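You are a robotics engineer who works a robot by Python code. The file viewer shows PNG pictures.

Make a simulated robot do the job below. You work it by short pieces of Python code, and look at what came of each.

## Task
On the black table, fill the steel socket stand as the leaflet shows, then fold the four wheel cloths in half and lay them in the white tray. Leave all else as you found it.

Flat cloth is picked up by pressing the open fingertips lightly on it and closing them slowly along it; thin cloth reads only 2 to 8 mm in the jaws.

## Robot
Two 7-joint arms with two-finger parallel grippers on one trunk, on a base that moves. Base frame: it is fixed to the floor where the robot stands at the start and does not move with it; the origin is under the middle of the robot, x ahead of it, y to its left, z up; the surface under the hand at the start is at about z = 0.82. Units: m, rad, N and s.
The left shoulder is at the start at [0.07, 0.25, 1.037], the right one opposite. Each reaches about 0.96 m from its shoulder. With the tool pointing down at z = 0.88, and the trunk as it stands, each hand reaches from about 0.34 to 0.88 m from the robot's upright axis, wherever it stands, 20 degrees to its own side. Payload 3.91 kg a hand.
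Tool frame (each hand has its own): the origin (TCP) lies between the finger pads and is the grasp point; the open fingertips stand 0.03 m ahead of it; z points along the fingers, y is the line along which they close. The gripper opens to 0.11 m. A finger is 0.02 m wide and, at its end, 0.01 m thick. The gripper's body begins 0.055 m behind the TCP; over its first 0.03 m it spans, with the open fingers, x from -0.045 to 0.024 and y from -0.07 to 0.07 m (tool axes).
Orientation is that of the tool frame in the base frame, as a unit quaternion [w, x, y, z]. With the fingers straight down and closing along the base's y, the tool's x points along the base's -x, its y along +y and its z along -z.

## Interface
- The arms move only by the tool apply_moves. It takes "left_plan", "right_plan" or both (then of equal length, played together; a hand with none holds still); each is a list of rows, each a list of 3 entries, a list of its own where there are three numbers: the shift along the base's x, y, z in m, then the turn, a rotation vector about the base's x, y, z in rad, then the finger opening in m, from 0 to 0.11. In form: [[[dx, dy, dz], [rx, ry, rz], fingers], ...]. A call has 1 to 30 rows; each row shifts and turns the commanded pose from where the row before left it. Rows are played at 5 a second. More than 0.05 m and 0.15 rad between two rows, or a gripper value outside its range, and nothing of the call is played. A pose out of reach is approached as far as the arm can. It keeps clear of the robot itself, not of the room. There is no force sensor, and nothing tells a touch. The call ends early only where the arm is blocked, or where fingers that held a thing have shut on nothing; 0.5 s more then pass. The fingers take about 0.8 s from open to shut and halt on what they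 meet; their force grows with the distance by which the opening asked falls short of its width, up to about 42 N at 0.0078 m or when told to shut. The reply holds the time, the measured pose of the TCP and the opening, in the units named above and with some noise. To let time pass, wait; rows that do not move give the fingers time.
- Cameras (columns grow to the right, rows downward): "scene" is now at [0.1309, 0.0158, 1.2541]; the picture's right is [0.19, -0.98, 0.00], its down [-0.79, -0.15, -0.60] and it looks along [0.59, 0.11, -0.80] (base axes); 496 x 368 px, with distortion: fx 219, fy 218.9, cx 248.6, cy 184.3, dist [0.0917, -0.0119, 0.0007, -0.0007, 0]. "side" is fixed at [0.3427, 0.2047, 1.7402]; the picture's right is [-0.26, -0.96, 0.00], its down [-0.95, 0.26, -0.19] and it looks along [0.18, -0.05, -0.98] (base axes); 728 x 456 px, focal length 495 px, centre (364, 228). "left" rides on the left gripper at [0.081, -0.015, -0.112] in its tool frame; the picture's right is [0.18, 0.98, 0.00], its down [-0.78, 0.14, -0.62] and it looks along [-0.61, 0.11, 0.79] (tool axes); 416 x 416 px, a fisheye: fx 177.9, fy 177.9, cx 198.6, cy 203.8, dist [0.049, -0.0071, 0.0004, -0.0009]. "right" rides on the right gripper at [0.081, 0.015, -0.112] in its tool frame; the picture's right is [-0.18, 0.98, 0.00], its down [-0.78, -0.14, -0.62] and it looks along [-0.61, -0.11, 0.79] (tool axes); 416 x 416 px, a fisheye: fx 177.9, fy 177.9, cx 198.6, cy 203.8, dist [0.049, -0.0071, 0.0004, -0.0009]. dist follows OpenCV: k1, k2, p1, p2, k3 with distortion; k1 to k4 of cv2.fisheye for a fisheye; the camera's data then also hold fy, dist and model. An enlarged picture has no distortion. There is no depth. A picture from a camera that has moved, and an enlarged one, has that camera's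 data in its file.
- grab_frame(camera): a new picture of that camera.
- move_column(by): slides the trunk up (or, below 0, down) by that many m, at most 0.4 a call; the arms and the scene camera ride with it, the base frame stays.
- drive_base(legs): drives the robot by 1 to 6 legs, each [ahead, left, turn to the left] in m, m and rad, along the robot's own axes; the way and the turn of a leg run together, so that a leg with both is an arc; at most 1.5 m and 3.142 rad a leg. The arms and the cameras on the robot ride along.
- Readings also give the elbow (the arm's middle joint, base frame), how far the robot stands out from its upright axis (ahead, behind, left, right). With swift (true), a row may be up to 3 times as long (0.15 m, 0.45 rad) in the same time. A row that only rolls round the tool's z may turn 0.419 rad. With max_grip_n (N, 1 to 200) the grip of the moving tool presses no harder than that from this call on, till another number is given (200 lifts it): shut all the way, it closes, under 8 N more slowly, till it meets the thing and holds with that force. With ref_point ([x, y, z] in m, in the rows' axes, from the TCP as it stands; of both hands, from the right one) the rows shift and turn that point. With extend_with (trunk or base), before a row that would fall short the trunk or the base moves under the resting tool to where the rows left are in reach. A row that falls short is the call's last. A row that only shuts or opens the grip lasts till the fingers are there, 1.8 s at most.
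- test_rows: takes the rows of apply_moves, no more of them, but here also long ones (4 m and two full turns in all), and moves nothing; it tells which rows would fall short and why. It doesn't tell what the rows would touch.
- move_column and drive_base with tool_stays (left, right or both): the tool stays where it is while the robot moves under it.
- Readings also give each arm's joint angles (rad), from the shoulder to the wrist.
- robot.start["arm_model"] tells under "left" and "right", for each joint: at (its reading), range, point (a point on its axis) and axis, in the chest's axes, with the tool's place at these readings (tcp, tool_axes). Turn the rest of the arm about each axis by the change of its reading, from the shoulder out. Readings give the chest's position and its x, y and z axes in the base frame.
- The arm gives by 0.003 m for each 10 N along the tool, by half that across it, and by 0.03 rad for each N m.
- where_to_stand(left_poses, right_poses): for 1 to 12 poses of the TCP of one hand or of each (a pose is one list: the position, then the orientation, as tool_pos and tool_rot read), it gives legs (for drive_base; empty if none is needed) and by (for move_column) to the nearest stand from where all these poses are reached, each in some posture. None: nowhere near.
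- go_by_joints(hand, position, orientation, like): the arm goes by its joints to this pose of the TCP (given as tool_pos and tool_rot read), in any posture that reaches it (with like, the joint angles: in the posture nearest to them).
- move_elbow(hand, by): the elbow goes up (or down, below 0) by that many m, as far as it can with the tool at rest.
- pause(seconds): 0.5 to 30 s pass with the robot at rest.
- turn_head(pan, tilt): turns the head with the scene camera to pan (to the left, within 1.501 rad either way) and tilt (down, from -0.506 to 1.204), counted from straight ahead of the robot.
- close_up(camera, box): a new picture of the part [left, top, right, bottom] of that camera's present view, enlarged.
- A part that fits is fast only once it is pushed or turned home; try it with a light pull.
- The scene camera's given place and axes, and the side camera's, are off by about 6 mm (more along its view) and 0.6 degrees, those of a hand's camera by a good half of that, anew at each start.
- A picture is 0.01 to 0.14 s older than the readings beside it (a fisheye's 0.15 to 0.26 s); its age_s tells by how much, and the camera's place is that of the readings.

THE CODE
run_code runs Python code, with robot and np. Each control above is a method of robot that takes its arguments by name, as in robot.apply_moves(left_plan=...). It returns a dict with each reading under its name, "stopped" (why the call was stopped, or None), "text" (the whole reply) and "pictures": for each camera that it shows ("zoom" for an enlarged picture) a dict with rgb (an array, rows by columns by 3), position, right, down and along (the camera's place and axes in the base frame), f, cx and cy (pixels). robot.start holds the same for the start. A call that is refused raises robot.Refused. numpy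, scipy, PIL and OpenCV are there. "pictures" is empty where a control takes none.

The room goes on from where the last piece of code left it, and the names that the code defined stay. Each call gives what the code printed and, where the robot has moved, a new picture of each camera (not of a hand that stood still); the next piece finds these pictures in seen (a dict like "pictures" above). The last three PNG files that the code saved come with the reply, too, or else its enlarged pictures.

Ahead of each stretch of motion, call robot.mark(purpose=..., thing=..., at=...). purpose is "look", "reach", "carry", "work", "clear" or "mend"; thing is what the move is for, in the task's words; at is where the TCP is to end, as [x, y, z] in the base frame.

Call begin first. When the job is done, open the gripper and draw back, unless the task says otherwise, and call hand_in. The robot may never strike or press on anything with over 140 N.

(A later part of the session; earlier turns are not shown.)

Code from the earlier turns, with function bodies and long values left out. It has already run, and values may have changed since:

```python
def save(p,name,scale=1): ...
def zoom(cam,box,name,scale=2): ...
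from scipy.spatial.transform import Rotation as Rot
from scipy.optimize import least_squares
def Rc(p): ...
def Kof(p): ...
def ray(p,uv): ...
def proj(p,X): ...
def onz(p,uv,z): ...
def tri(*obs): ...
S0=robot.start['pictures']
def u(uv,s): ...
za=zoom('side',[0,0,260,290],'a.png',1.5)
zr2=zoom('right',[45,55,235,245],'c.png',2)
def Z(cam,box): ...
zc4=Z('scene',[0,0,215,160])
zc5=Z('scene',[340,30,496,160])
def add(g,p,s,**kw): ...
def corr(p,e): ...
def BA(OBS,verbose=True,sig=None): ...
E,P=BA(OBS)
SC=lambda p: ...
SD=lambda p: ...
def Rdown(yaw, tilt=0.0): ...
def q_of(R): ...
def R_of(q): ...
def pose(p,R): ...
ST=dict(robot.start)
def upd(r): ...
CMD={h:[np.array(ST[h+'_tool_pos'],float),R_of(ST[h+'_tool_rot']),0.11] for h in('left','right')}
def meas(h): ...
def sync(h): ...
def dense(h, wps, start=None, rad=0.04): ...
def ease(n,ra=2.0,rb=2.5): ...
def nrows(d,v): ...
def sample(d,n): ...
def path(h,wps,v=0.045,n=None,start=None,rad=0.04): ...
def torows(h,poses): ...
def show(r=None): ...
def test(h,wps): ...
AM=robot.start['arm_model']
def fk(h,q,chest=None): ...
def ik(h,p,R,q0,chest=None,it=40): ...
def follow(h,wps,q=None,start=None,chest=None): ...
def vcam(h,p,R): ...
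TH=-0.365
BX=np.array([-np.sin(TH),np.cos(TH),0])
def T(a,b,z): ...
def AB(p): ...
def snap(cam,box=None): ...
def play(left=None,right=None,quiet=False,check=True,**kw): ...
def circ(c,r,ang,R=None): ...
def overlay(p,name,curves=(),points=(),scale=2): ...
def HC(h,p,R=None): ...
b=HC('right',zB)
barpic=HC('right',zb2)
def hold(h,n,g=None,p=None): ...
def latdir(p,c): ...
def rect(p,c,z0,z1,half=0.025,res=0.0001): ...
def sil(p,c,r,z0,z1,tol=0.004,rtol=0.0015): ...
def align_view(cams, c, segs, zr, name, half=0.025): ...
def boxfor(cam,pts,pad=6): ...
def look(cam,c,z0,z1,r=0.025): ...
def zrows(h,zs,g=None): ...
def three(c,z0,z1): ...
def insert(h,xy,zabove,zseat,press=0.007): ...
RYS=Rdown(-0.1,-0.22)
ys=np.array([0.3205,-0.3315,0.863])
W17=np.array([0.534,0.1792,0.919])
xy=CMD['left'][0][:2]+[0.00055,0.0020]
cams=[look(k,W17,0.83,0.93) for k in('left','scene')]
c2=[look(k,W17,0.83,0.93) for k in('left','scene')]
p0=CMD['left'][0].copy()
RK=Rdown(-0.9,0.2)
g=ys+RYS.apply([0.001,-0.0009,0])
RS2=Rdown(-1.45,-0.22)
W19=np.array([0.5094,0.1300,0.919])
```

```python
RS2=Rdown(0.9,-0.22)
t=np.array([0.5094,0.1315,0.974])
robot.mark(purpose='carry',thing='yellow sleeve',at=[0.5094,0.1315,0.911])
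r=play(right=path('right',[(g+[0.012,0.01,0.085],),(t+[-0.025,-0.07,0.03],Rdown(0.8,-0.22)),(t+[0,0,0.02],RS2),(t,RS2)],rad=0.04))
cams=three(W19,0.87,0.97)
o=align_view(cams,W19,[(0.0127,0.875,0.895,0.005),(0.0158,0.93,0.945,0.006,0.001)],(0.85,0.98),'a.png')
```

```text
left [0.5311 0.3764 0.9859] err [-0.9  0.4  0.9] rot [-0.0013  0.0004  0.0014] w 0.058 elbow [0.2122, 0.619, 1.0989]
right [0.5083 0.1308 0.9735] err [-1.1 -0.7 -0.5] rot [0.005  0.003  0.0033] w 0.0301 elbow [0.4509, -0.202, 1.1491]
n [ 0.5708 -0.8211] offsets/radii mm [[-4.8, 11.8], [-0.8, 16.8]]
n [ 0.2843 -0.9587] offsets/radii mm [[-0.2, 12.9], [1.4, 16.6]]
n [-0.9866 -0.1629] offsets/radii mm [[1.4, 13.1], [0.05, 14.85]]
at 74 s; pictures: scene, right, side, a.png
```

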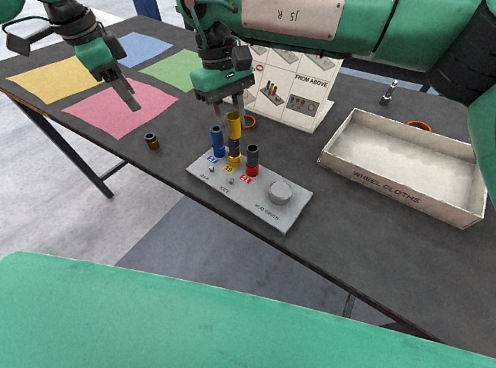

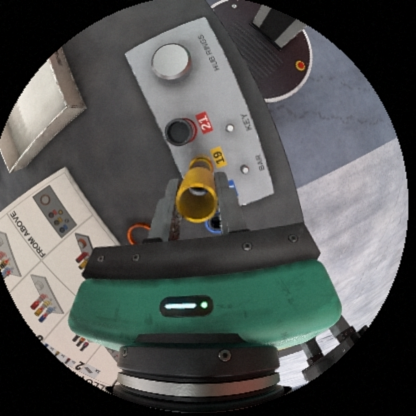

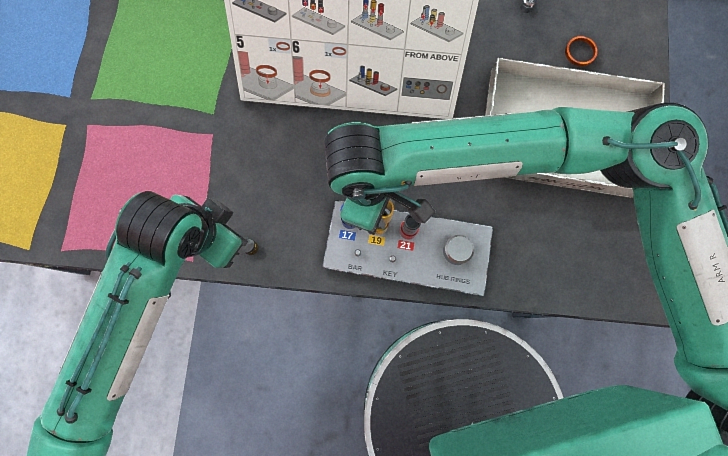

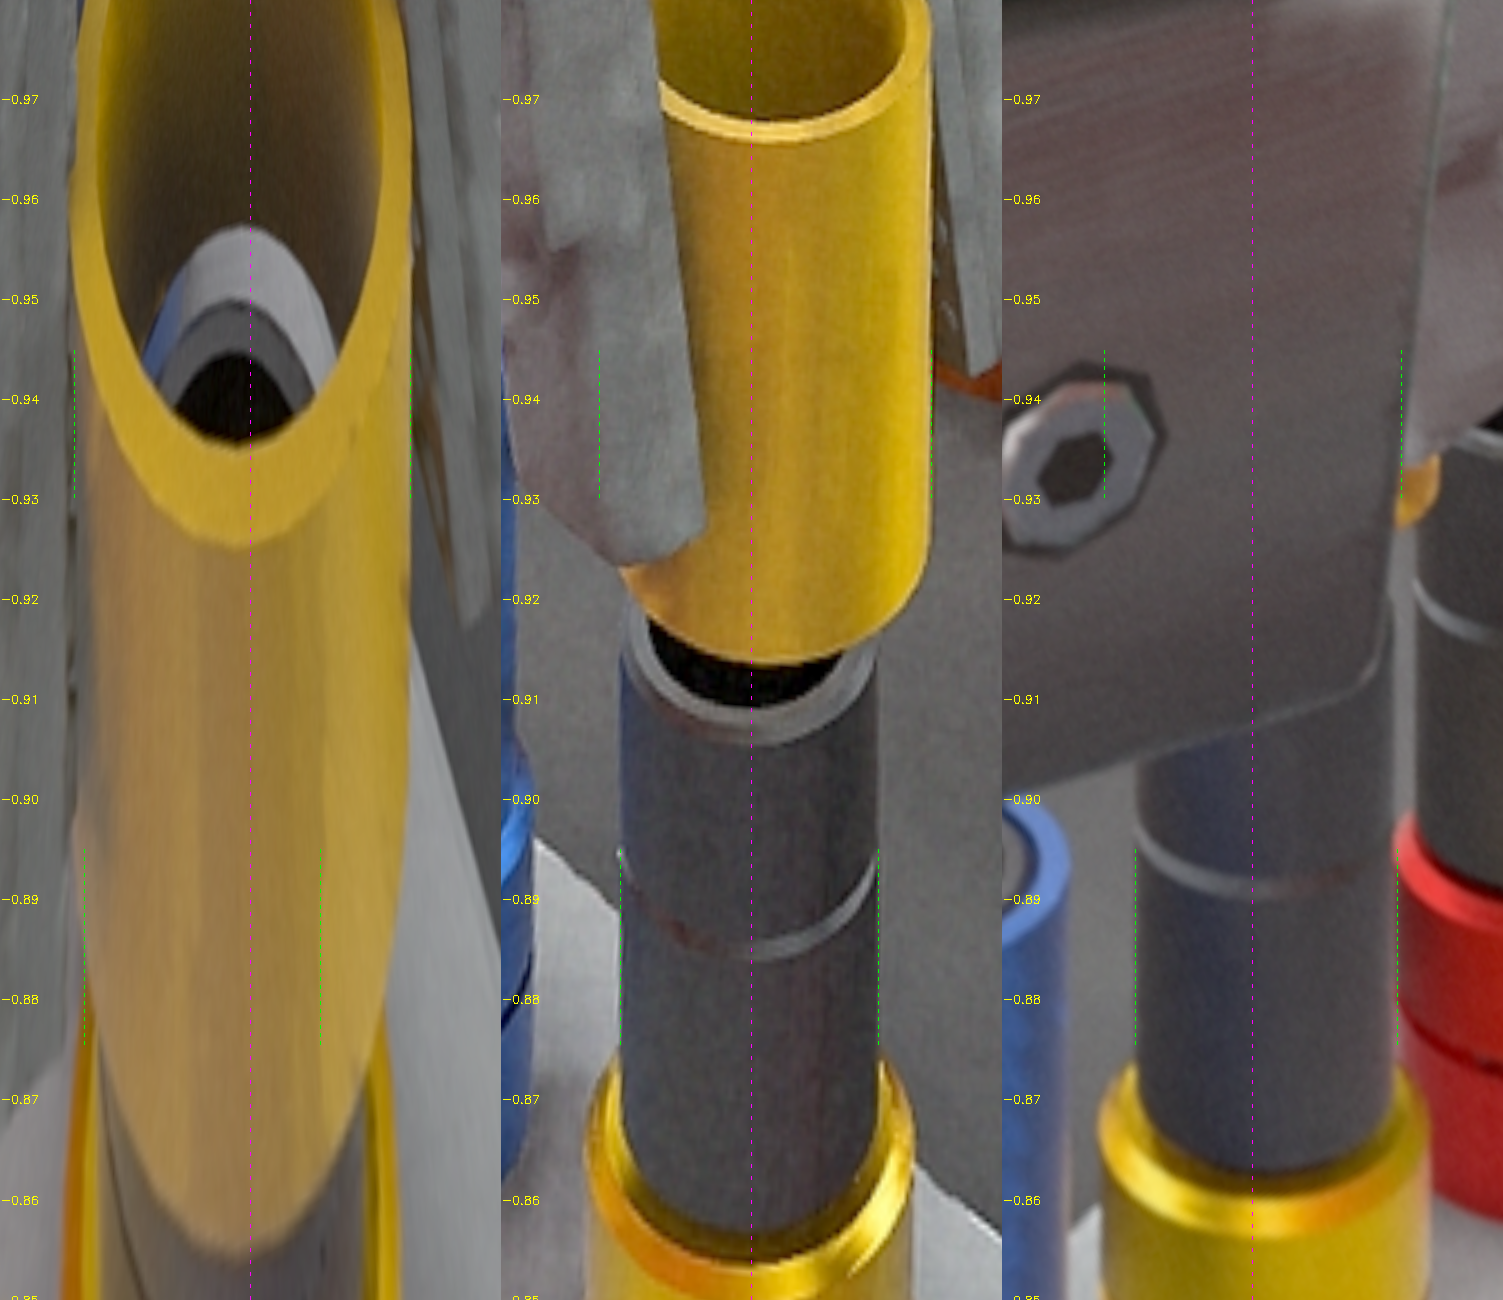

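```python
xy=CMD['right'][0][:2]+[0.0019,0.0026]
r=play(right=[(np.array([xy[0],xy[1],z]),RS2,0.0) for z in(0.970,0.966,0.965)],check=False)
cams=three(W19,0.87,0.97)
o=align_view(cams,W19,[(0.0127,0.875,0.895,0.005),(0.0158,0.92,0.935,0.006,0.001)],(0.84,0.97),'a.png')
```

```text
left [0.5311 0.3763 0.986 ] err [-0.9  0.3  1. ] rot [-0.0011  0.0003 -0.0004] w 0.058 elbow [0.2122, 0.619, 1.0989]
right [0.511  0.1335 0.9644] err [-0.3 -0.6 -0.6] rot [0.005  0.003  0.0033] w 0.0301 elbow [0.4529, -0.199, 1.1439]
n [ 0.5605 -0.8282] offsets/radii mm [[-2.5, 14.0], [-1.85, 16.15]]
n [ 0.2843 -0.9587] offsets/radii mm [[-0.2, 12.9], [-0.05, 16.35]]
n [-0.9866 -0.1629] offsets/radii mm [[1.4, 13.0], [-1.6, 15.5]]
at 75 s; pictures: scene, right, side, a.png
```

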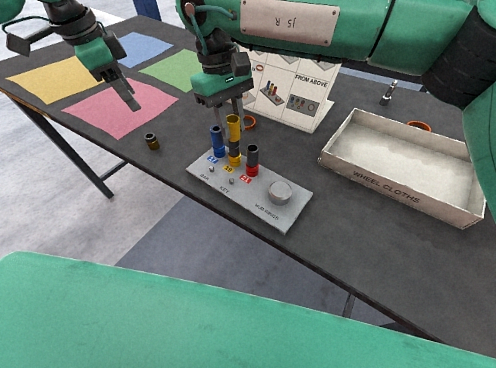

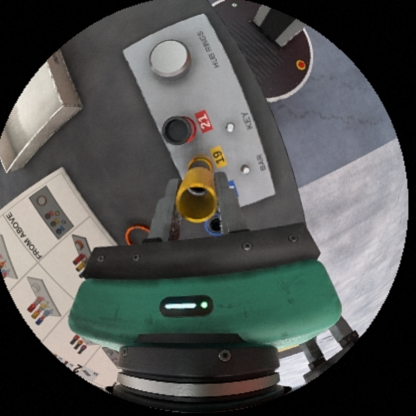

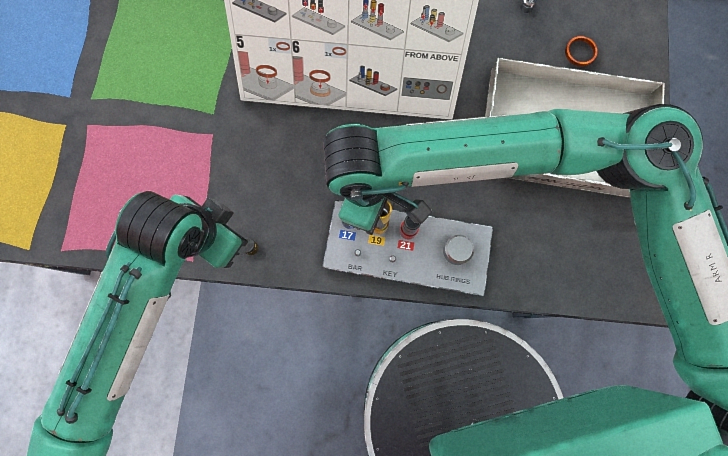

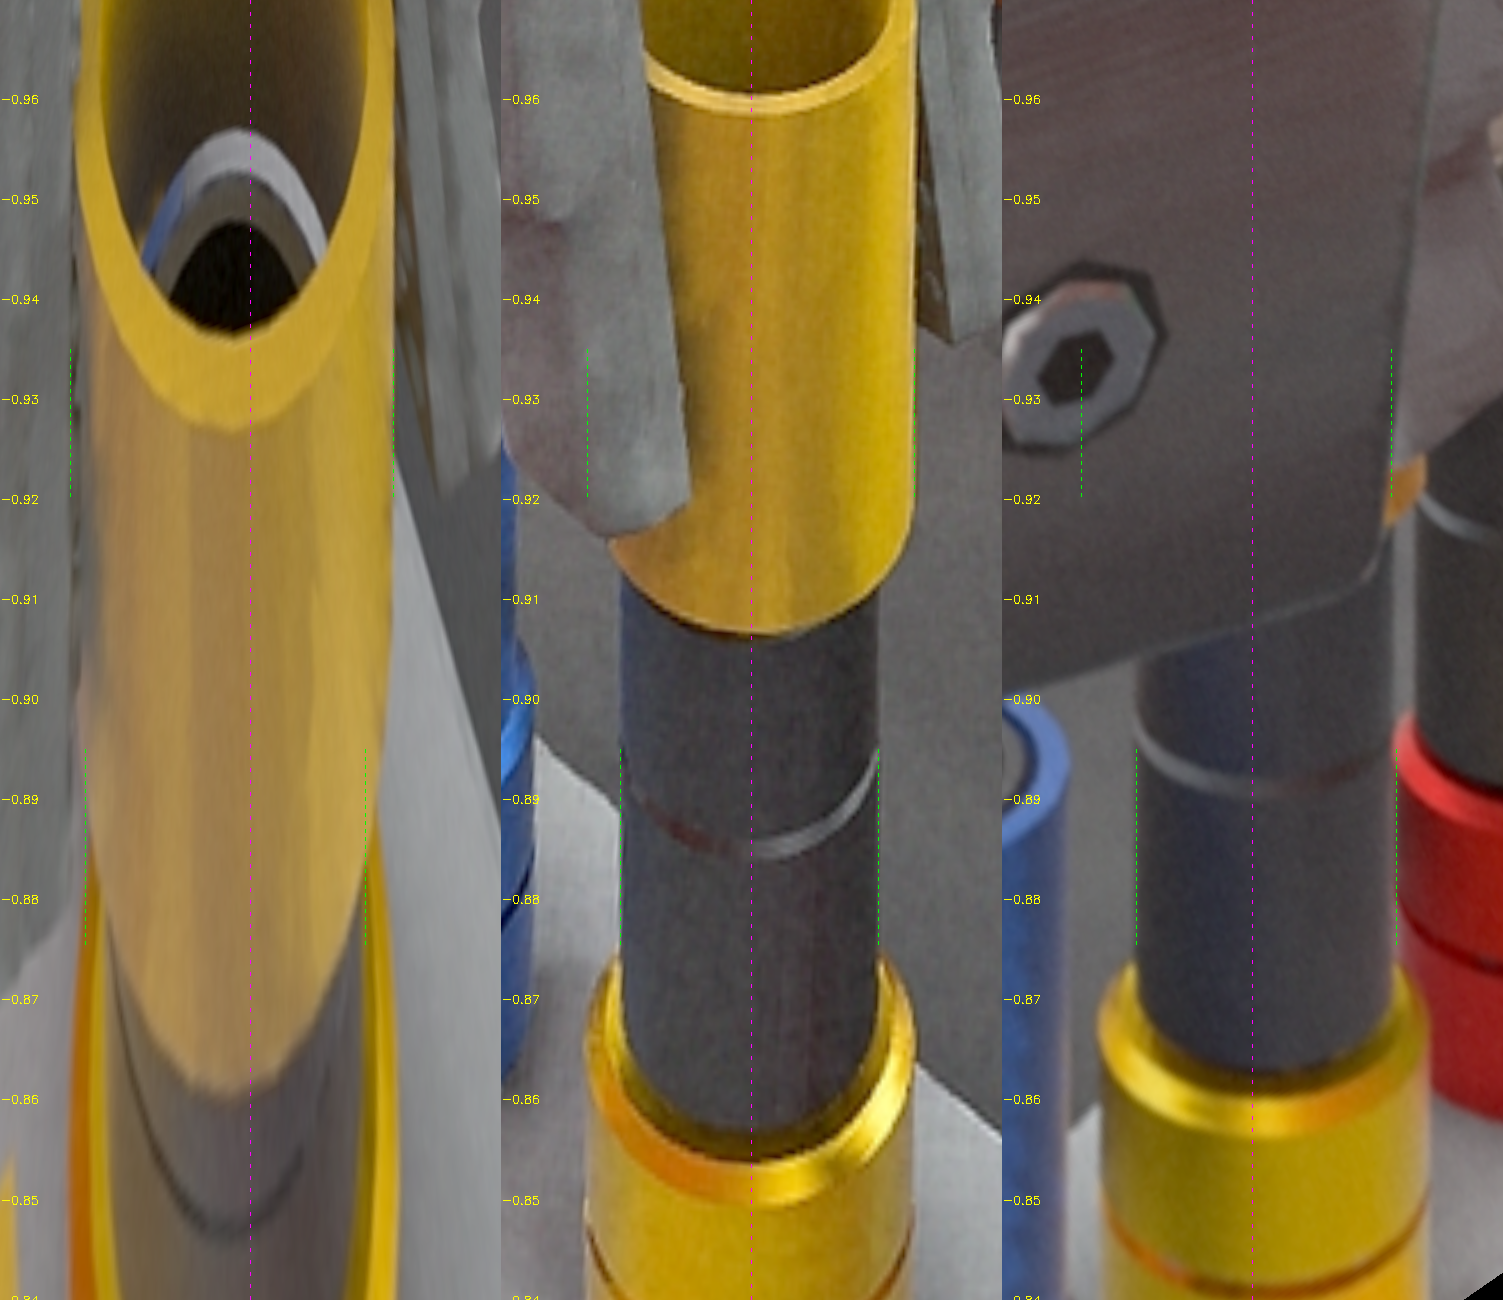

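```python
xy=CMD['right'][0][:2]+[0.0,0.0004]
r=play(right=[(np.array([xy[0],xy[1],z]),RS2,0.0) for z in(0.962,0.958,0.954)],check=False)
if abs(meas('right')[0][2]-0.9535)<0.002:
    robot.mark(purpose='work',thing='yellow sleeve',at=[float(xy[0]),float(xy[1]),0.912])
    r=play(right=zrows('right',[0.946,0.936,0.926,0.918,0.913,0.909,0.906,0.906,0.910]),check=False)
cams=three(W19,0.83,0.93)
o=align_view(cams[1:],W19,[(0.0163,0.84,0.855,0.005)],(0.80,0.94),'a.png')
save(cams[0],'b.png',1.5)
```

```text
left [0.5311 0.3764 0.9859] err [-0.9  0.4  0.9] rot [ 0.0005 -0.0005  0.0016] w 0.058 elbow [0.2122, 0.619, 1.0989]
right [0.5108 0.1337 0.9536] err [-0.5 -0.8 -0.4] rot [0.0032 0.0021 0.0035] w 0.0301 elbow [0.454, -0.1989, 1.1379]
left [0.531  0.3763 0.9859] err [-1.   0.3  0.9] rot [ 0.0005 -0.0005  0.0016] w 0.058 elbow [0.2122, 0.619, 1.0989]
right [0.51   0.1339 0.9119] err [-1.3 -0.6  1.9] rot [0.0006 0.0031 0.0036] w 0.0301 elbow [0.458, -0.1979, 1.1189]
n [ 0.284  -0.9588] offsets/radii mm [[-0.3, 16.4]]
n [-0.9866 -0.1632] offsets/radii mm [[-1.15, 17.75]]
at 78 s; pictures: scene, right, side, a.png, b.png
```

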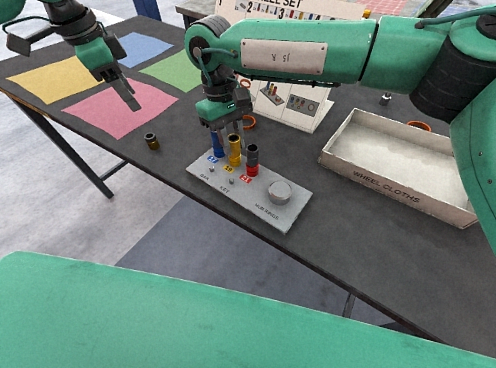

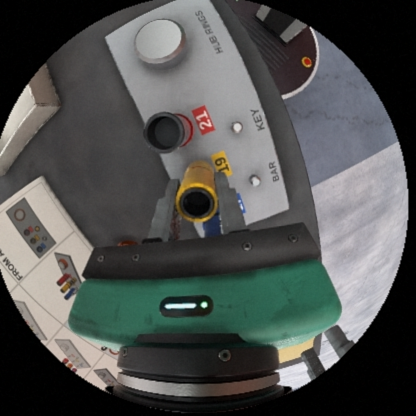

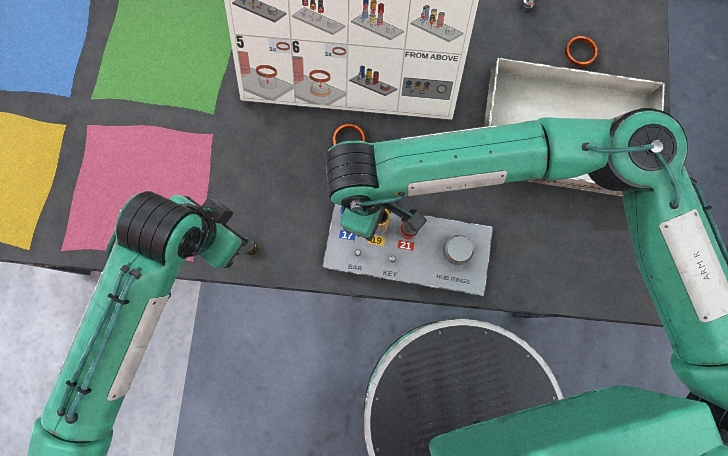

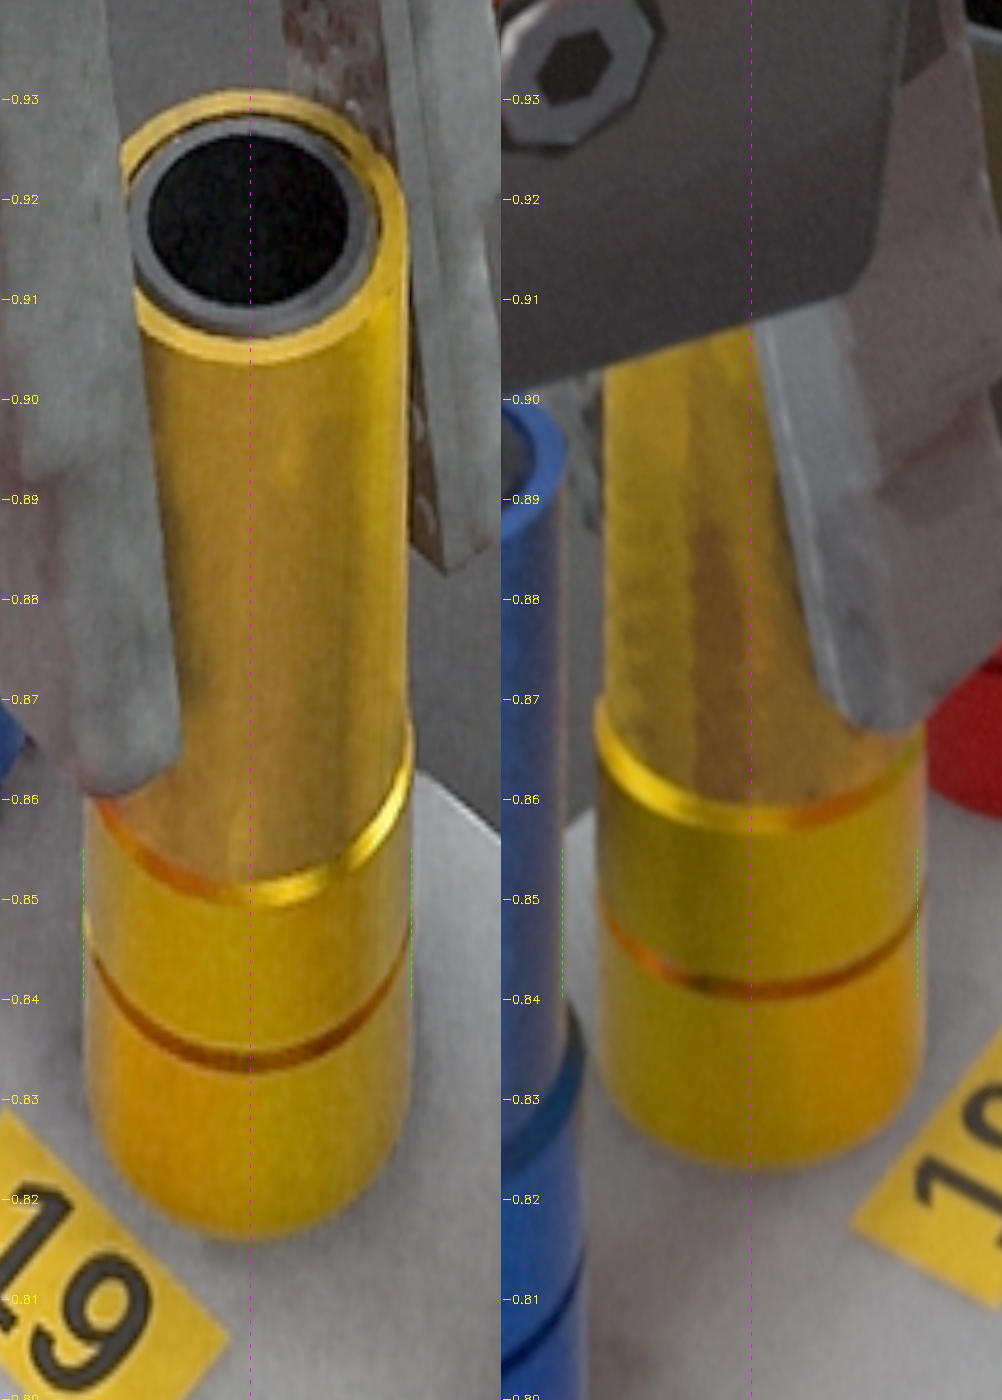

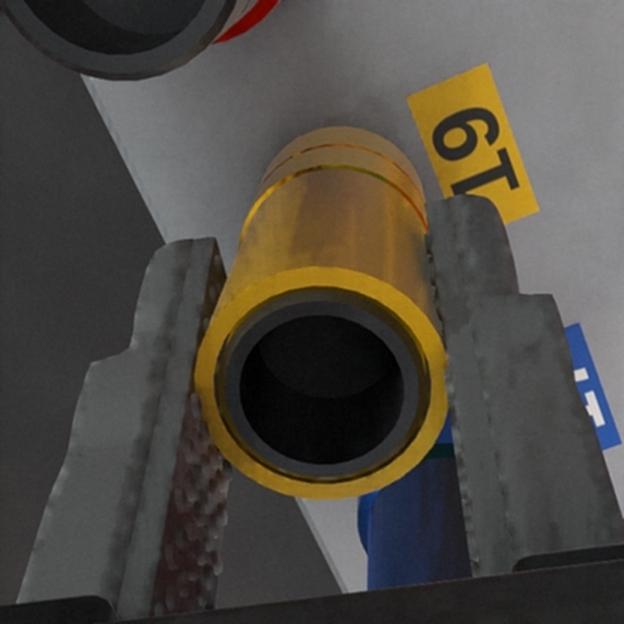

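```python
def onplane(p,uv,n,d):
    o,dr=ray(p,uv);return o+dr*(d-np.dot(n,o))/np.dot(n,dr)
print(AB(P['leafL']),AB(P['leafR']))
bL=AB(P['leafL'])[1];bR=AB(P['leafR'])[1]
print('left edge side',AB(onplane(SD(za),u((530,0),1.5),BX,bL)))
print('left edge scene',AB(onplane(SC(zc4),u((975,0),2),BX,bL)))
r0=corr(S0['right'],E['right0'])
print('top left corner',AB(onplane(r0,u((877,778),2.5),BX,bL)))
for q in((688,780),(660,560),(648,500),(428,641),(560,712)): print('rib',q,AB(onplane(b,u(q,2),BX,0.2675)))
print('right edge',[AB(onplane(b,u(q,2),BX,bR)) for q in((640,416),(700,830))])
print('legs',[AB(onz(corr(zr2,E['right0']),u(q,2),0.0)) for q in((162,300),(322,602),(375,648))])
print('chest edge in side',[onz(SD(S0['side']),q,1.12) for q in((432,437),(625,386))],[onz(SC(S0['scene']),q,1.12) for q in((10,252),(250,295),(490,350))])
print('chest tri',tri((SD(S0['side']),(433,437)),(SC(S0['scene']),(10,253))))
zz=zoom('right',[225,0,345,110],'a.png',2)
zz2=zoom('left',[0,0,150,150],'b.png',2)
zz3=zoom('side',[340,280,728,456],'c.png',1.5)
```

```text
[0.6573 0.5985 0.8251] [0.6596 0.1792 0.8224]
left edge side [0.7564 0.5985 0.9955]
left edge scene [0.7821 0.5985 1.0461]
top left corner [0.8022 0.5985 1.0835]
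rib (688, 780) [0.7826 0.2675 1.0107]
rib (660, 560) [0.702  0.2675 0.8727]
rib (648, 500) [0.6769 0.2675 0.8263]
rib (428, 641) [0.84   0.2675 0.824 ]
rib (560, 712) [0.8033 0.2675 0.9443]
right edge [array([0.6602, 0.1792, 0.8279]), array([0.7856, 0.1792, 1.0466])]
legs [array([ 0.3594, -1.2289,  0.    ]), array([ 1.0251, -1.2319,  0.    ]), array([ 1.1749, -1.1289,  0.    ])]
chest edge in side [array([0.1961, 0.1619, 1.12  ]), array([ 0.1901, -0.0773,  1.12  ])] [array([0.1532, 0.169 , 1.12  ]), array([0.1549, 0.0199, 1.12  ]), array([ 0.1581, -0.0967,  1.12  ])]
chest tri (array([0.1731, 0.1668, 1.1111]), [0.0212, 0.0212])
at 78 s; pictures: a.png, b.png, c.png
```

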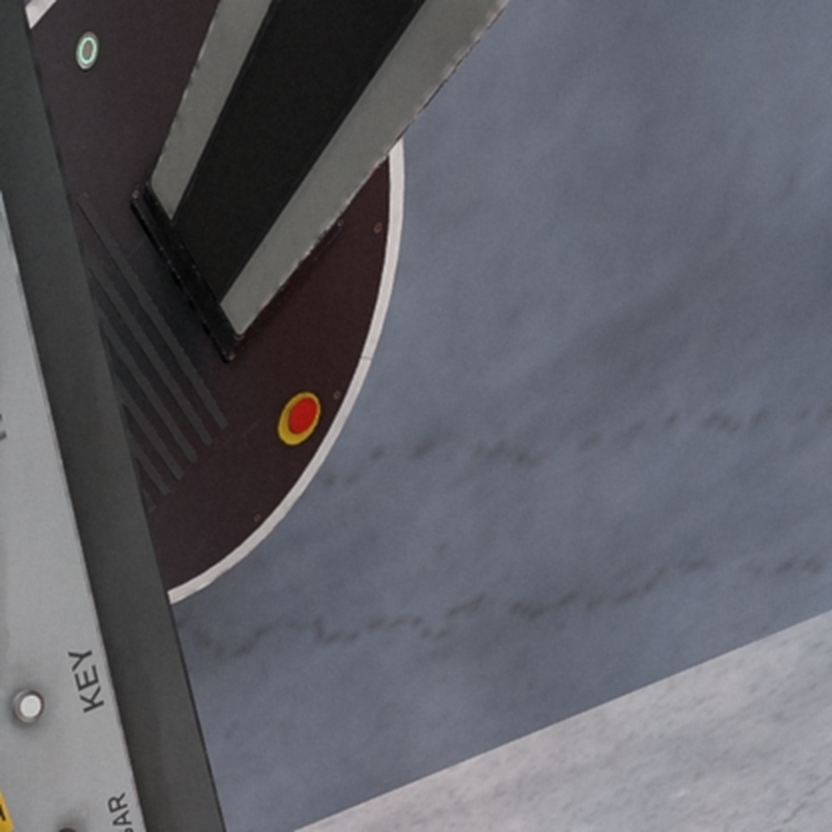

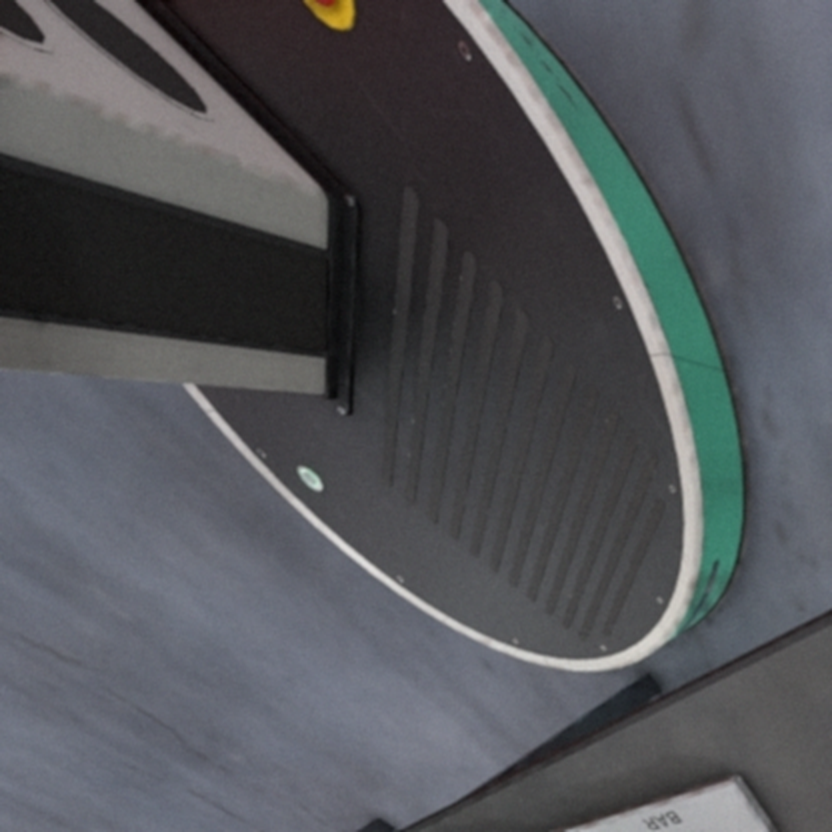

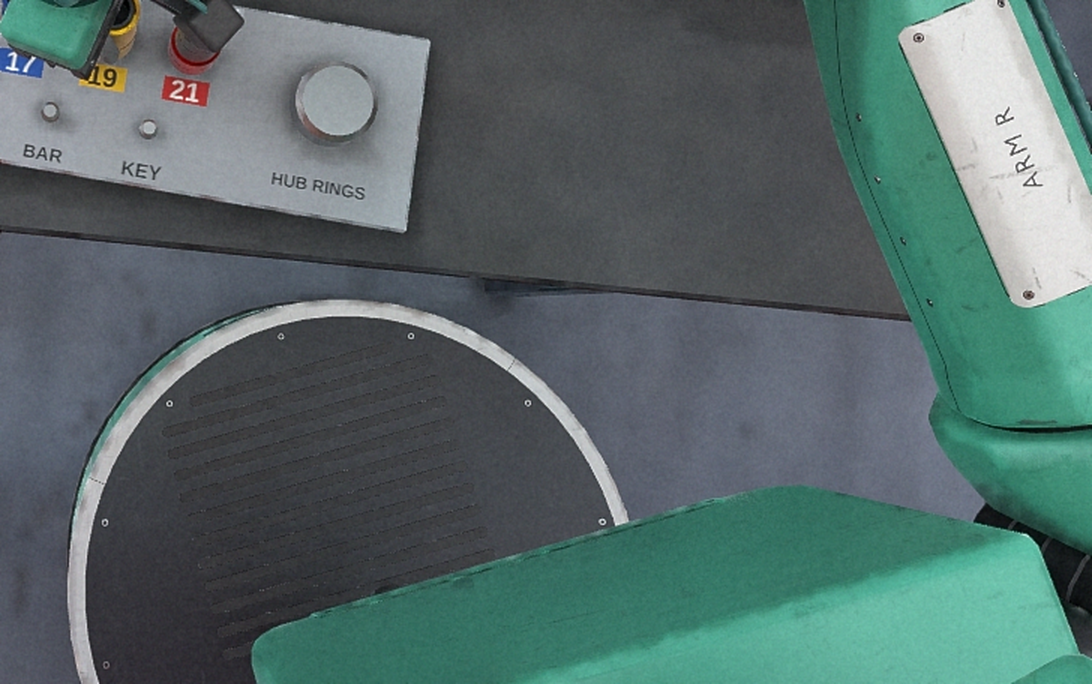

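```python
print('leg',AB(onz(SD(zz3),u((495,285),1.5),0.0)),AB(onz(HC('left',zz2),u((652,682),2),0.0)),'left leg',AB(onz(SC(S0['scene']),(110,196),0)))
print('column',tri((HC('right',zz),u((150,188),2)),(HC('left',zz2),u((326,393),2))),tri((HC('right',zz),u((240,335),2)),(HC('left',zz2),u((328,195),2))))
from scipy.spatial import cKDTree
# obstacle point cloud
ob=[]
for s in np.linspace(0,1,60):
    for bb in np.linspace(0.179,0.6,85): ob.append(T(0.658+0.149*s,bb,0.823+0.26*s))
for bb in(0.2675,0.51):
    for s in np.linspace(0,1,40):
        for w_ in np.linspace(0,1,25):
            ob.append(T((0.845+(0.775-0.845)*s)*w_+(1-w_)*(0.66+(0.775-0.66)*s),bb,0.824+0.205*s))
LEAF=cKDTree(np.array(ob))
barp=tri((barpic,u((515,645),2)),(SC(zc5),u((419,286),2)));print('bar top',barp,AB(barp[0]))
ob2=[np.array([barp[0][0],barp[0][1],z]) for z in np.linspace(0.82,barp[0][2],15)]
tc=[P[k] for k in('trayFL','trayFR','trayNR','trayNL','trayFL')]
for i in range(4): ob2+=[tc[i]+(tc[i+1]-tc[i])*s for s in np.linspace(0,1,60)]
OTHER=cKDTree(np.array(ob2))
def boxpts(lo,hi,n=5):
    g=np.stack(np.meshgrid(*[np.linspace(l,h_,n) for l,h_ in zip(lo,hi)]),-1).reshape(-1,3);return g
def handpts(h,w=0.06):
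    sy=0.015 if h=='right' else -0.015
    return np.vstack([boxpts((-0.045,-0.062,-0.115),(0.024,0.062,-0.055)),boxpts((0.058,sy-0.022,-0.145),(0.108,sy+0.022,-0.095),3),boxpts((-0.01,w/2,-0.055),(0.01,w/2+0.018,0.03),4),boxpts((-0.01,-w/2-0.018,-0.055),(0.01,-w/2,0.03),4)])
def clear(h,q,chest,tree,w=0.06):
    t,R,pts,axs=fk(h,q,chest);seg=lambda a,b:a+np.linspace(0,1,25)[:,None]*(b-a)
    return dict(upper=tree.query(seg(pts[1],pts[3]))[0].min()-0.065,fore=tree.query(seg(pts[3],pts[5]))[0].min()-0.045,wrist=tree.query(pts[5])[0]-0.068,neck=tree.query(seg(pts[5],t+R.apply([0,0,-0.115])))[0].min()-0.045,hand=tree.query(t+R.apply(handpts(h,w)))[0].min())
def chest_at(a,b,hd,dz=0):
    Rz=Rot.from_euler('z',hd).as_matrix();return (T(a,b,1.0365+dz)+Rz@[0.003,0,0],Rz)
def ik_sw(h,p,R,q0,chest,dz=0.03):
    # keeps elbow about dz above the shoulder-wrist midpoint, as the robot has done so far
    lo,hi=np.array(AM[h]['range']).T
    def f(q):
        t,Rt,pts,axs=fk(h,q,chest);return np.r_[t-p,0.3*(Rt*R.inv()).as_rotvec(),0.1*(pts[3][2]-(pts[1][2]+pts[5][2])/2-dz),0.001*(q-q0)]
    s=least_squares(f,np.clip(q0,lo+0.06,hi-0.06),bounds=(lo+0.05,hi-0.05),max_nfev=40);return s.x,np.linalg.norm(s.fun[:6])
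RSL=T(0.896,0.31,0.864)
q0=np.array([1.7,0.5,-1.6,1.2,-1.5,1.2,0.0])
for (a_,b_,hd) in((0.08,0.05,0.35),(0.13,0.1,0.2),(0.15,0.15,0.0),(0.15,0.12,0.35),(0.05,0.0,0.55)):
  for tl in(-0.63,-0.85):
    for az in(0,0.25,-0.2):
        ch=chest_at(a_,b_,hd);Rg=Rdown(TH+np.pi/2+az-np.pi,tl)
        q,e=ik_sw('right',RSL,Rg,q0,ch)
        print((a_,b_,hd),tl,az,round(e,3),q.round(2),{k:round(v,3) for k,v in clear('right',q,ch,LEAF).items()},round(min(clear('right',q,ch,OTHER).values()),3))
```

```text
leg [ 0.3352 -0.2058  0.    ] [ 0.3442 -0.2135  0.    ] left leg [0.3412 1.3089 0.    ]
column (array([-0.0473, -0.0789,  0.3045]), [0.003, 0.003]) (array([-0.0503,  0.0879,  0.3019]), [0.0019, 0.0019])
bar top (array([ 0.8799, -0.2888,  0.8934]), [0.0002, 0.0002]) [0.9251 0.0443 0.8934]
(0.08, 0.05, 0.35) -0.63 0 0.0 [ 1.65  0.81 -1.78  1.16 -1.08  0.93 -0.66] {'upper': np.float64(0.237), 'fore': np.float64(0.038), 'wrist': 0.042, 'neck': np.float64(0.05), 'hand': np.float64(0.015)} 0.115
(0.08, 0.05, 0.35) -0.63 0.25 0.0 [ 1.65  0.75 -1.8   1.01 -0.9   1.08 -1.02] {'upper': np.float64(0.215), 'fore': np.float64(0.049), 'wrist': 0.066, 'neck': np.float64(0.065), 'hand': np.float64(0.026)} 0.115
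(0.08, 0.05, 0.35) -0.63 -0.2 0.0 [ 1.65  0.83 -1.77  1.25 -1.28  0.85 -0.33] {'upper': np.float64(0.248), 'fore': np.float64(0.025), 'wrist': 0.022, 'neck': np.float64(0.037), 'hand': np.float64(0.003)} 0.115
(0.08, 0.05, 0.35) -0.85 0 0.0 [ 1.6   0.88 -1.77  1.21 -0.9   0.74 -0.83] {'upper': np.float64(0.262), 'fore': np.float64(0.065), 'wrist': 0.056, 'neck': np.float64(0.051), 'hand': np.float64(0.013)} 0.091
(0.08, 0.05, 0.35) -0.85 0.25 0.0 [ 1.6   0.8  -1.78  1.03 -0.67  0.97 -1.2 ] {'upper': np.float64(0.234), 'fore': np.float64(0.079), 'wrist': 0.087, 'neck': np.float64(0.069), 'hand': np.float64(0.027)} 0.089
(0.08, 0.05, 0.35) -0.85 -0.2 0.0 [ 1.6   0.91 -1.76  1.33 -1.19  0.61 -0.43] {'upper': np.float64(0.276), 'fore': np.float64(0.046), 'wrist': 0.032, 'neck': np.float64(0.036), 'hand': np.float64(0.005)} 0.099
(0.13, 0.1, 0.2) -0.63 0 0.0 [ 1.64  0.74 -1.75  1.31 -1.15  0.9  -0.58] {'upper': np.float64(0.246), 'fore': np.float64(0.043), 'wrist': 0.042, 'neck': np.float64(0.05), 'hand': np.float64(0.015)} 0.114
(0.13, 0.1, 0.2) -0.63 0.25 0.0 [ 1.64  0.69 -1.76  1.18 -0.96  1.04 -0.94] {'upper': np.float64(0.227), 'fore': np.float64(0.056), 'wrist': 0.066, 'neck': np.float64(0.065), 'hand': np.float64(0.026)} 0.114
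(0.13, 0.1, 0.2) -0.63 -0.2 0.0 [ 1.65  0.76 -1.75  1.39 -1.35  0.84 -0.24] {'upper': np.float64(0.254), 'fore': np.float64(0.028), 'wrist': 0.022, 'neck': np.float64(0.037), 'hand': np.float64(0.003)} 0.114
(0.13, 0.1, 0.2) -0.85 0 0.0 [ 1.6   0.81 -1.75  1.36 -0.98  0.7  -0.75] {'upper': np.float64(0.271), 'fore': np.float64(0.068), 'wrist': 0.056, 'neck': np.float64(0.051), 'hand': np.float64(0.013)} 0.091
(0.13, 0.1, 0.2) -0.85 0.25 0.0 [ 1.6   0.75 -1.76  1.2  -0.73  0.92 -1.13] {'upper': np.float64(0.247), 'fore': np.float64(0.086), 'wrist': 0.087, 'neck': np.float64(0.069), 'hand': np.float64(0.027)} 0.085
(0.13, 0.1, 0.2) -0.85 -0.2 0.0 [ 1.6   0.84 -1.75  1.47 -1.29  0.6  -0.32] {'upper': np.float64(0.281), 'fore': np.float64(0.048), 'wrist': 0.032, 'neck': np.float64(0.036), 'hand': np.float64(0.005)} 0.099
(0.15, 0.15, 0.0) -0.63 0 0.0 [ 1.63  0.55 -1.74  1.26 -1.11  0.92 -0.65] {'upper': np.float64(0.239), 'fore': np.float64(0.039), 'wrist': 0.042, 'neck': np.float64(0.05), 'hand': np.float64(0.015)} 0.115
(0.15, 0.15, 0.0) -0.63 0.25 0.0 [ 1.63  0.5  -1.75  1.13 -0.93  1.07 -1.  ] {'upper': np.float64(0.218), 'fore': np.float64(0.051), 'wrist': 0.066, 'neck': np.float64(0.065), 'hand': np.float64(0.026)} 0.115
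(0.15, 0.15, 0.0) -0.63 -0.2 0.0 [ 1.63  0.58 -1.74  1.35 -1.3   0.85 -0.32] {'upper': np.float64(0.249), 'fore': np.float64(0.025), 'wrist': 0.022, 'neck': np.float64(0.037), 'hand': np.float64(0.003)} 0.115
(0.15, 0.15, 0.0) -0.85 0 0.0 [ 1.59  0.62 -1.75  1.31 -0.92  0.74 -0.82] {'upper': np.float64(0.263), 'fore': np.float64(0.065), 'wrist': 0.056, 'neck': np.float64(0.051), 'hand': np.float64(0.013)} 0.091
(0.15, 0.15, 0.0) -0.85 0.25 0.0 [ 1.59  0.55 -1.76  1.14 -0.7   0.96 -1.19] {'upper': np.float64(0.236), 'fore': np.float64(0.081), 'wrist': 0.087, 'neck': np.float64(0.069), 'hand': np.float64(0.027)} 0.088
(0.15, 0.15, 0.0) -0.85 -0.2 0.0 [ 1.6   0.65 -1.74  1.42 -1.21  0.61 -0.42] {'upper': np.float64(0.276), 'fore': np.float64(0.046), 'wrist': 0.032, 'neck': np.float64(0.036), 'hand': np.float64(0.005)} 0.099
(0.15, 0.12, 0.35) -0.63 0 0.0 [ 1.68  1.06 -1.78  1.57 -1.25  0.88 -0.46] {'upper': np.float64(0.248), 'fore': np.float64(0.048), 'wrist': 0.042, 'neck': np.float64(0.05), 'hand': np.float64(0.015)} 0.112
(0.15, 0.12, 0.35) -0.63 0.25 0.0 [ 1.67  1.02 -1.78  1.46 -1.05  0.99 -0.84] {'upper': np.float64(0.236), 'fore': np.float64(0.064), 'wrist': 0.066, 'neck': np.float64(0.065), 'hand': np.float64(0.026)} 0.112
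(0.15, 0.12, 0.35) -0.63 -0.2 0.0 [ 1.68  1.07 -1.78  1.64 -1.45  0.83 -0.13] {'upper': np.float64(0.253), 'fore': np.float64(0.033), 'wrist': 0.023, 'neck': np.float64(0.037), 'hand': np.float64(0.003)} 0.112
(0.15, 0.12, 0.35) -0.85 0 0.0 [ 1.62  1.12 -1.76  1.6  -1.09  0.67 -0.64] {'upper': np.float64(0.265), 'fore': np.float64(0.072), 'wrist': 0.056, 'neck': np.float64(0.051), 'hand': np.float64(0.013)} 0.089
(0.15, 0.12, 0.35) -0.85 0.25 0.0 [ 1.61  1.07 -1.76  1.47 -0.82  0.86 -1.04] {'upper': np.float64(0.25), 'fore': np.float64(0.092), 'wrist': 0.087, 'neck': np.float64(0.069), 'hand': np.float64(0.027)} 0.081
(0.15, 0.12, 0.35) -0.85 -0.2 0.0 [ 1.62  1.15 -1.77  1.7  -1.42  0.58 -0.19] {'upper': np.float64(0.271), 'fore': np.float64(0.05), 'wrist': 0.032, 'neck': np.float64(0.036), 'hand': np.float64(0.005)} 0.099
(0.05, 0.0, 0.55) -0.63 0 0.0 [ 1.67  0.99 -1.81  1.12 -1.07  0.93 -0.68] {'upper': np.float64(0.235), 'fore': np.float64(0.037), 'wrist': 0.042, 'neck': np.float64(0.05), 'hand': np.float64(0.015)} 0.116
(0.05, 0.0, 0.55) -0.63 0.25 0.0 [ 1.66  0.93 -1.83  0.97 -0.88  1.09 -1.05] {'upper': np.float64(0.212), 'fore': np.float64(0.047), 'wrist': 0.066, 'neck': np.float64(0.065), 'hand': np.float64(0.026)} 0.116
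(0.05, 0.0, 0.55) -0.63 -0.2 0.0 [ 1.68  1.01 -1.81  1.22 -1.26  0.86 -0.35] {'upper': np.float64(0.246), 'fore': np.float64(0.024), 'wrist': 0.022, 'neck': np.float64(0.037), 'hand': np.float64(0.003)} 0.116
(0.05, 0.0, 0.55) -0.85 0 0.0 [ 1.61  1.06 -1.78  1.18 -0.88  0.75 -0.85] {'upper': np.float64(0.26), 'fore': np.float64(0.064), 'wrist': 0.056, 'neck': np.float64(0.051), 'hand': np.float64(0.013)} 0.091
(0.05, 0.0, 0.55) -0.85 0.25 0.0 [ 1.61  0.98 -1.8   0.99 -0.65  0.98 -1.22] {'upper': np.float64(0.231), 'fore': np.float64(0.078), 'wrist': 0.087, 'neck': np.float64(0.069), 'hand': np.float64(0.027)} 0.09
(0.05, 0.0, 0.55) -0.85 -0.2 0.0 [ 1.62  1.09 -1.78  1.3  -1.17  0.62 -0.45] {'upper': np.float64(0.274), 'fore': np.float64(0.046), 'wrist': 0.032, 'neck': np.float64(0.036), 'hand': np.float64(0.005)} 0.099
at 78 s; pictures: none, as the robot has not moved
```

```python
RG=Rdown(TH+np.pi/2+0.25-np.pi,-0.8)
ch=chest_at(0.15,0.14,0.0,0.10)
sh=T(0.15,0.14,0.10)
start=[meas('right')[0]+sh,CMD['right'][1],0.06]
wpA=[(T(0.63,0.17,1.03),Rdown(-0.4,-0.35),0.06),(T(0.82,0.04,1.01),Rdown(-1.4,-0.7)),(T(0.935,0.13,0.97),RG),(T(0.917,0.235,0.925),RG)]
def simulate(h,poses,q,ch,w=0.06,dz=0.03,step=2):
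    for i,(p,R,g) in enumerate(poses):
        q,e=ik_sw(h,p,R,q,ch,dz)
        if i%step==0 or i==len(poses)-1:
            c=clear(h,q,ch,LEAF,w);k=min(c,key=c.get)
            print(AB(p).round(3),round(e,3),q.round(2),k,round(c[k],3),'other',round(min(clear(h,q,ch,OTHER,w).values()),3))
    return q
ps=path('right',wpA+[(RSL,RG)],start=start,rad=0.06)
q=simulate('right',ps,np.array(ST['right_joint angles']),ch)
```

```text
[0.58  0.44  1.012] 0.0 [ 1.72 -0.07 -1.6   1.36 -1.29  1.75 -2.57] hand 0.106 other 0.241
[0.589 0.39  1.016] 0.0 [ 1.72  0.08 -1.6   1.5  -1.23  1.73 -2.34] hand 0.104 other 0.239
[0.6   0.333 1.019] 0.0 [ 1.73  0.24 -1.6   1.65 -1.17  1.69 -2.09] hand 0.094 other 0.209
[0.61  0.276 1.023] 0.0 [ 1.74  0.41 -1.61  1.78 -1.11  1.64 -1.87] hand 0.089 other 0.167
[0.621 0.219 1.027] 0.0 [ 1.76  0.59 -1.62  1.88 -1.07  1.6  -1.68] hand 0.091 other 0.138
[0.641 0.168 1.028] 0.0 [ 1.79  0.76 -1.66  1.93 -1.04  1.56 -1.54] hand 0.078 other 0.128
[0.685 0.132 1.024] 0.0 [ 1.8   0.89 -1.72  1.87 -0.97  1.49 -1.51] hand 0.025 other 0.123
[0.734 0.099 1.019] 0.0 [ 1.81  0.98 -1.77  1.76 -0.91  1.44 -1.49] hand 0.031 other 0.123
[0.782 0.066 1.014] 0.0 [ 1.8   1.05 -1.81  1.65 -0.84  1.38 -1.44] hand 0.072 other 0.115
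[0.837 0.058 1.003] 0.0 [ 1.75  1.04 -1.81  1.5  -0.77  1.31 -1.38] hand 0.118 other 0.107
[0.902 0.105 0.981] 0.0 [ 1.66  0.89 -1.78  1.28 -0.72  1.2  -1.35] hand 0.112 other 0.096
[0.927 0.172 0.952] 0.0 [ 1.59  0.74 -1.77  1.15 -0.7   1.1  -1.31] hand 0.102 other 0.083
[0.913 0.249 0.912] 0.0 [ 1.53  0.61 -1.77  1.11 -0.72  0.99 -1.27] hand 0.038 other 0.101
[0.898 0.303 0.869] 0.0 [ 1.48  0.49 -1.79  1.06 -0.72  0.9  -1.27] hand 0.027 other 0.099
[0.896 0.31  0.864] 0.0 [ 1.47  0.48 -1.8   1.05 -0.72  0.89 -1.28] hand 0.027 other 0.101
at 78 s; pictures: none, as the robot has not moved
```

```python
robot.mark(purpose='clear',thing='yellow sleeve',at=[0.511,0.134,1.012])
r=play(right=zrows('right',[0.912,0.912],g=0.062),check=False,quiet=True)
r=upd(robot.move_column(by=0.10));print(r['stopped'])
sync('left');sync('right');show()
d=T(0.15,0.14,0)
robot.mark(purpose='reach',thing='red sleeve',at=list(RSL))
r=upd(robot.drive_base(legs=[[float(d[0]),float(d[1]),0.0]]));print(r['text'])
sync('left');sync('right')
```

```text
None
left [0.5317 0.3764 1.0849] err [0. 0. 0.] rot [0. 0. 0.] w 0.058 elbow [0.2121, 0.6191, 1.1979]
right [0.5111 0.1343 1.0106] err [0. 0. 0.] rot [0. 0. 0.] w 0.0621 elbow [0.4583, -0.1978, 1.2189]
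clock: 83.2
left_tool_pos: [0.724, 0.4542, 1.0863]
left_tool_rot: [0.09, 0.433, 0.896, -0.044]
left_gripper_width: 0.058
left_joint angles: [2.005, 1.223, -1.721, 1.904, 1.834, -1.569, -0.204]
left_elbow: [0.405, 0.698, 1.199]
right_tool_pos: [0.7029, 0.2122, 1.0117]
right_tool_rot: [-0.1, -0.433, 0.894, -0.047]
right_gripper_width: 0.0621
right_joint angles: [1.787, -0.079, -1.67, 1.361, -1.225, 1.693, -2.62]
right_elbow: [0.6508, -0.1199, 1.2201]
trunk travel left (down, up): [-0.571, 0.369]
robot x, y, heading: [0.1949, 0.0775, 0.002]
stands out: [0.58, 0.29, 0.7, 0.31]
chest position: [0.1968, 0.0816, 1.1356]
chest axes: [[1.0, -0.0015, -0.0034], [0.0014, 1.0, -0.0021], [0.0034, 0.0021, 1.0]]
head pan, tilt: [0.192, 0.927]
at 83 s; pictures: scene, right, left, side
```

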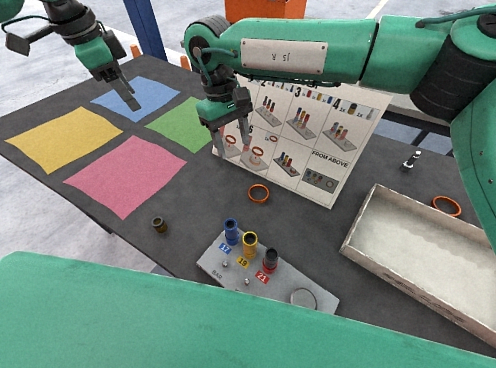

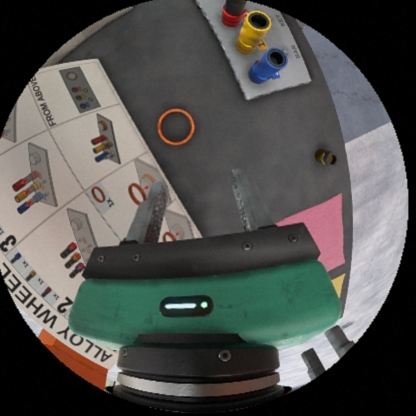

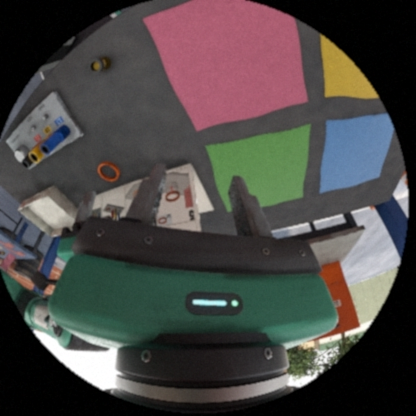

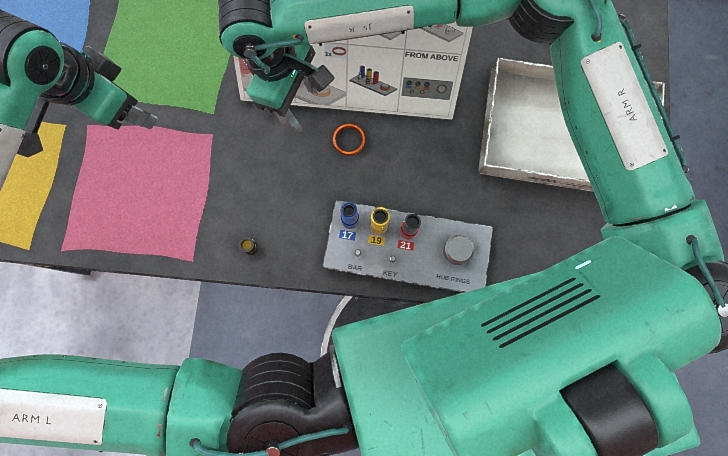

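```python
s_=SC(robot.grab_frame(camera='scene')['pictures']['scene']);print('ring1',proj(s_,P['ring1']),'key',proj(s_,P['keytop']))
clothpic=SC(Z('scene',[0,60,220,225]));save(clothpic,'c.png',2)
wpA=[(T(0.575,0.13,1.03),Rdown(-0.3,-0.35),0.062),(T(0.80,0.0,1.01),Rdown(-1.4,-0.7)),(T(0.94,0.12,0.975),RG),(T(0.92,0.225,0.93),RG)]
ps=path('right',wpA,rad=0.08)
q=simulate('right',ps,np.array(ST['right_joint angles']),None,step=3)
r=play(right=ps)
print(ST['right_joint angles'])
hA=look('right',RSL,0.82,0.875,r=0.05);save(hA,'a.png',2)
```

```text
ring1 [258.5808 192.8715] key [157.2131 221.5489]
[0.581 0.44  1.012] 0.0 [ 1.72 -0.06 -1.6   1.38 -1.29  1.75 -2.57] hand 0.105 other 0.24
[0.579 0.344 1.018] 0.0 [ 1.73  0.2  -1.59  1.68 -1.19  1.7  -2.16] hand 0.111 other 0.219
[0.577 0.24  1.024] 0.0 [ 1.75  0.5  -1.59  1.95 -1.1   1.63 -1.8 ] hand 0.118 other 0.146
[0.585 0.143 1.028] 0.0 [ 1.8   0.81 -1.63  2.12 -1.03  1.57 -1.55] hand 0.132 other 0.128
[0.649 0.087 1.023] 0.0 [ 1.85  1.03 -1.76  2.02 -0.96  1.49 -1.54] hand 0.076 other 0.125
[0.727 0.042 1.017] 0.0 [ 1.87  1.15 -1.85  1.83 -0.87  1.43 -1.5 ] hand 0.085 other 0.121
[0.808 0.021 1.006] 0.0 [ 1.81  1.15 -1.85  1.6  -0.78  1.34 -1.4 ] hand 0.132 other 0.109
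[0.903 0.088 0.984] 0.0 [ 1.67  0.93 -1.78  1.29 -0.72  1.22 -1.37] hand 0.122 other 0.091
[0.926 0.193 0.944] 0.0 [ 1.58  0.71 -1.77  1.15 -0.71  1.07 -1.3 ] hand 0.084 other 0.092
[0.92  0.225 0.93 ] 0.0 [ 1.56  0.66 -1.77  1.14 -0.72  1.03 -1.28] hand 0.057 other 0.104
left [0.7243 0.4539 1.0862] err [ 0.3 -0.3 -0.1] rot [0. 0. 0.] w 0.058 elbow [0.4041, 0.698, 1.1979]
right [ 0.9392 -0.1178  0.9294] err [-0.5075  0.4155 -0.6   ] rot [-0.0028 -0.0024  0.0048] w 0.0621 elbow [0.588, -0.404, 1.1321]
[1.571, 0.668, -1.775, 1.159, -0.717, 1.016, -1.279]
at 90 s; pictures: scene, right, side, c.png, a.png
```

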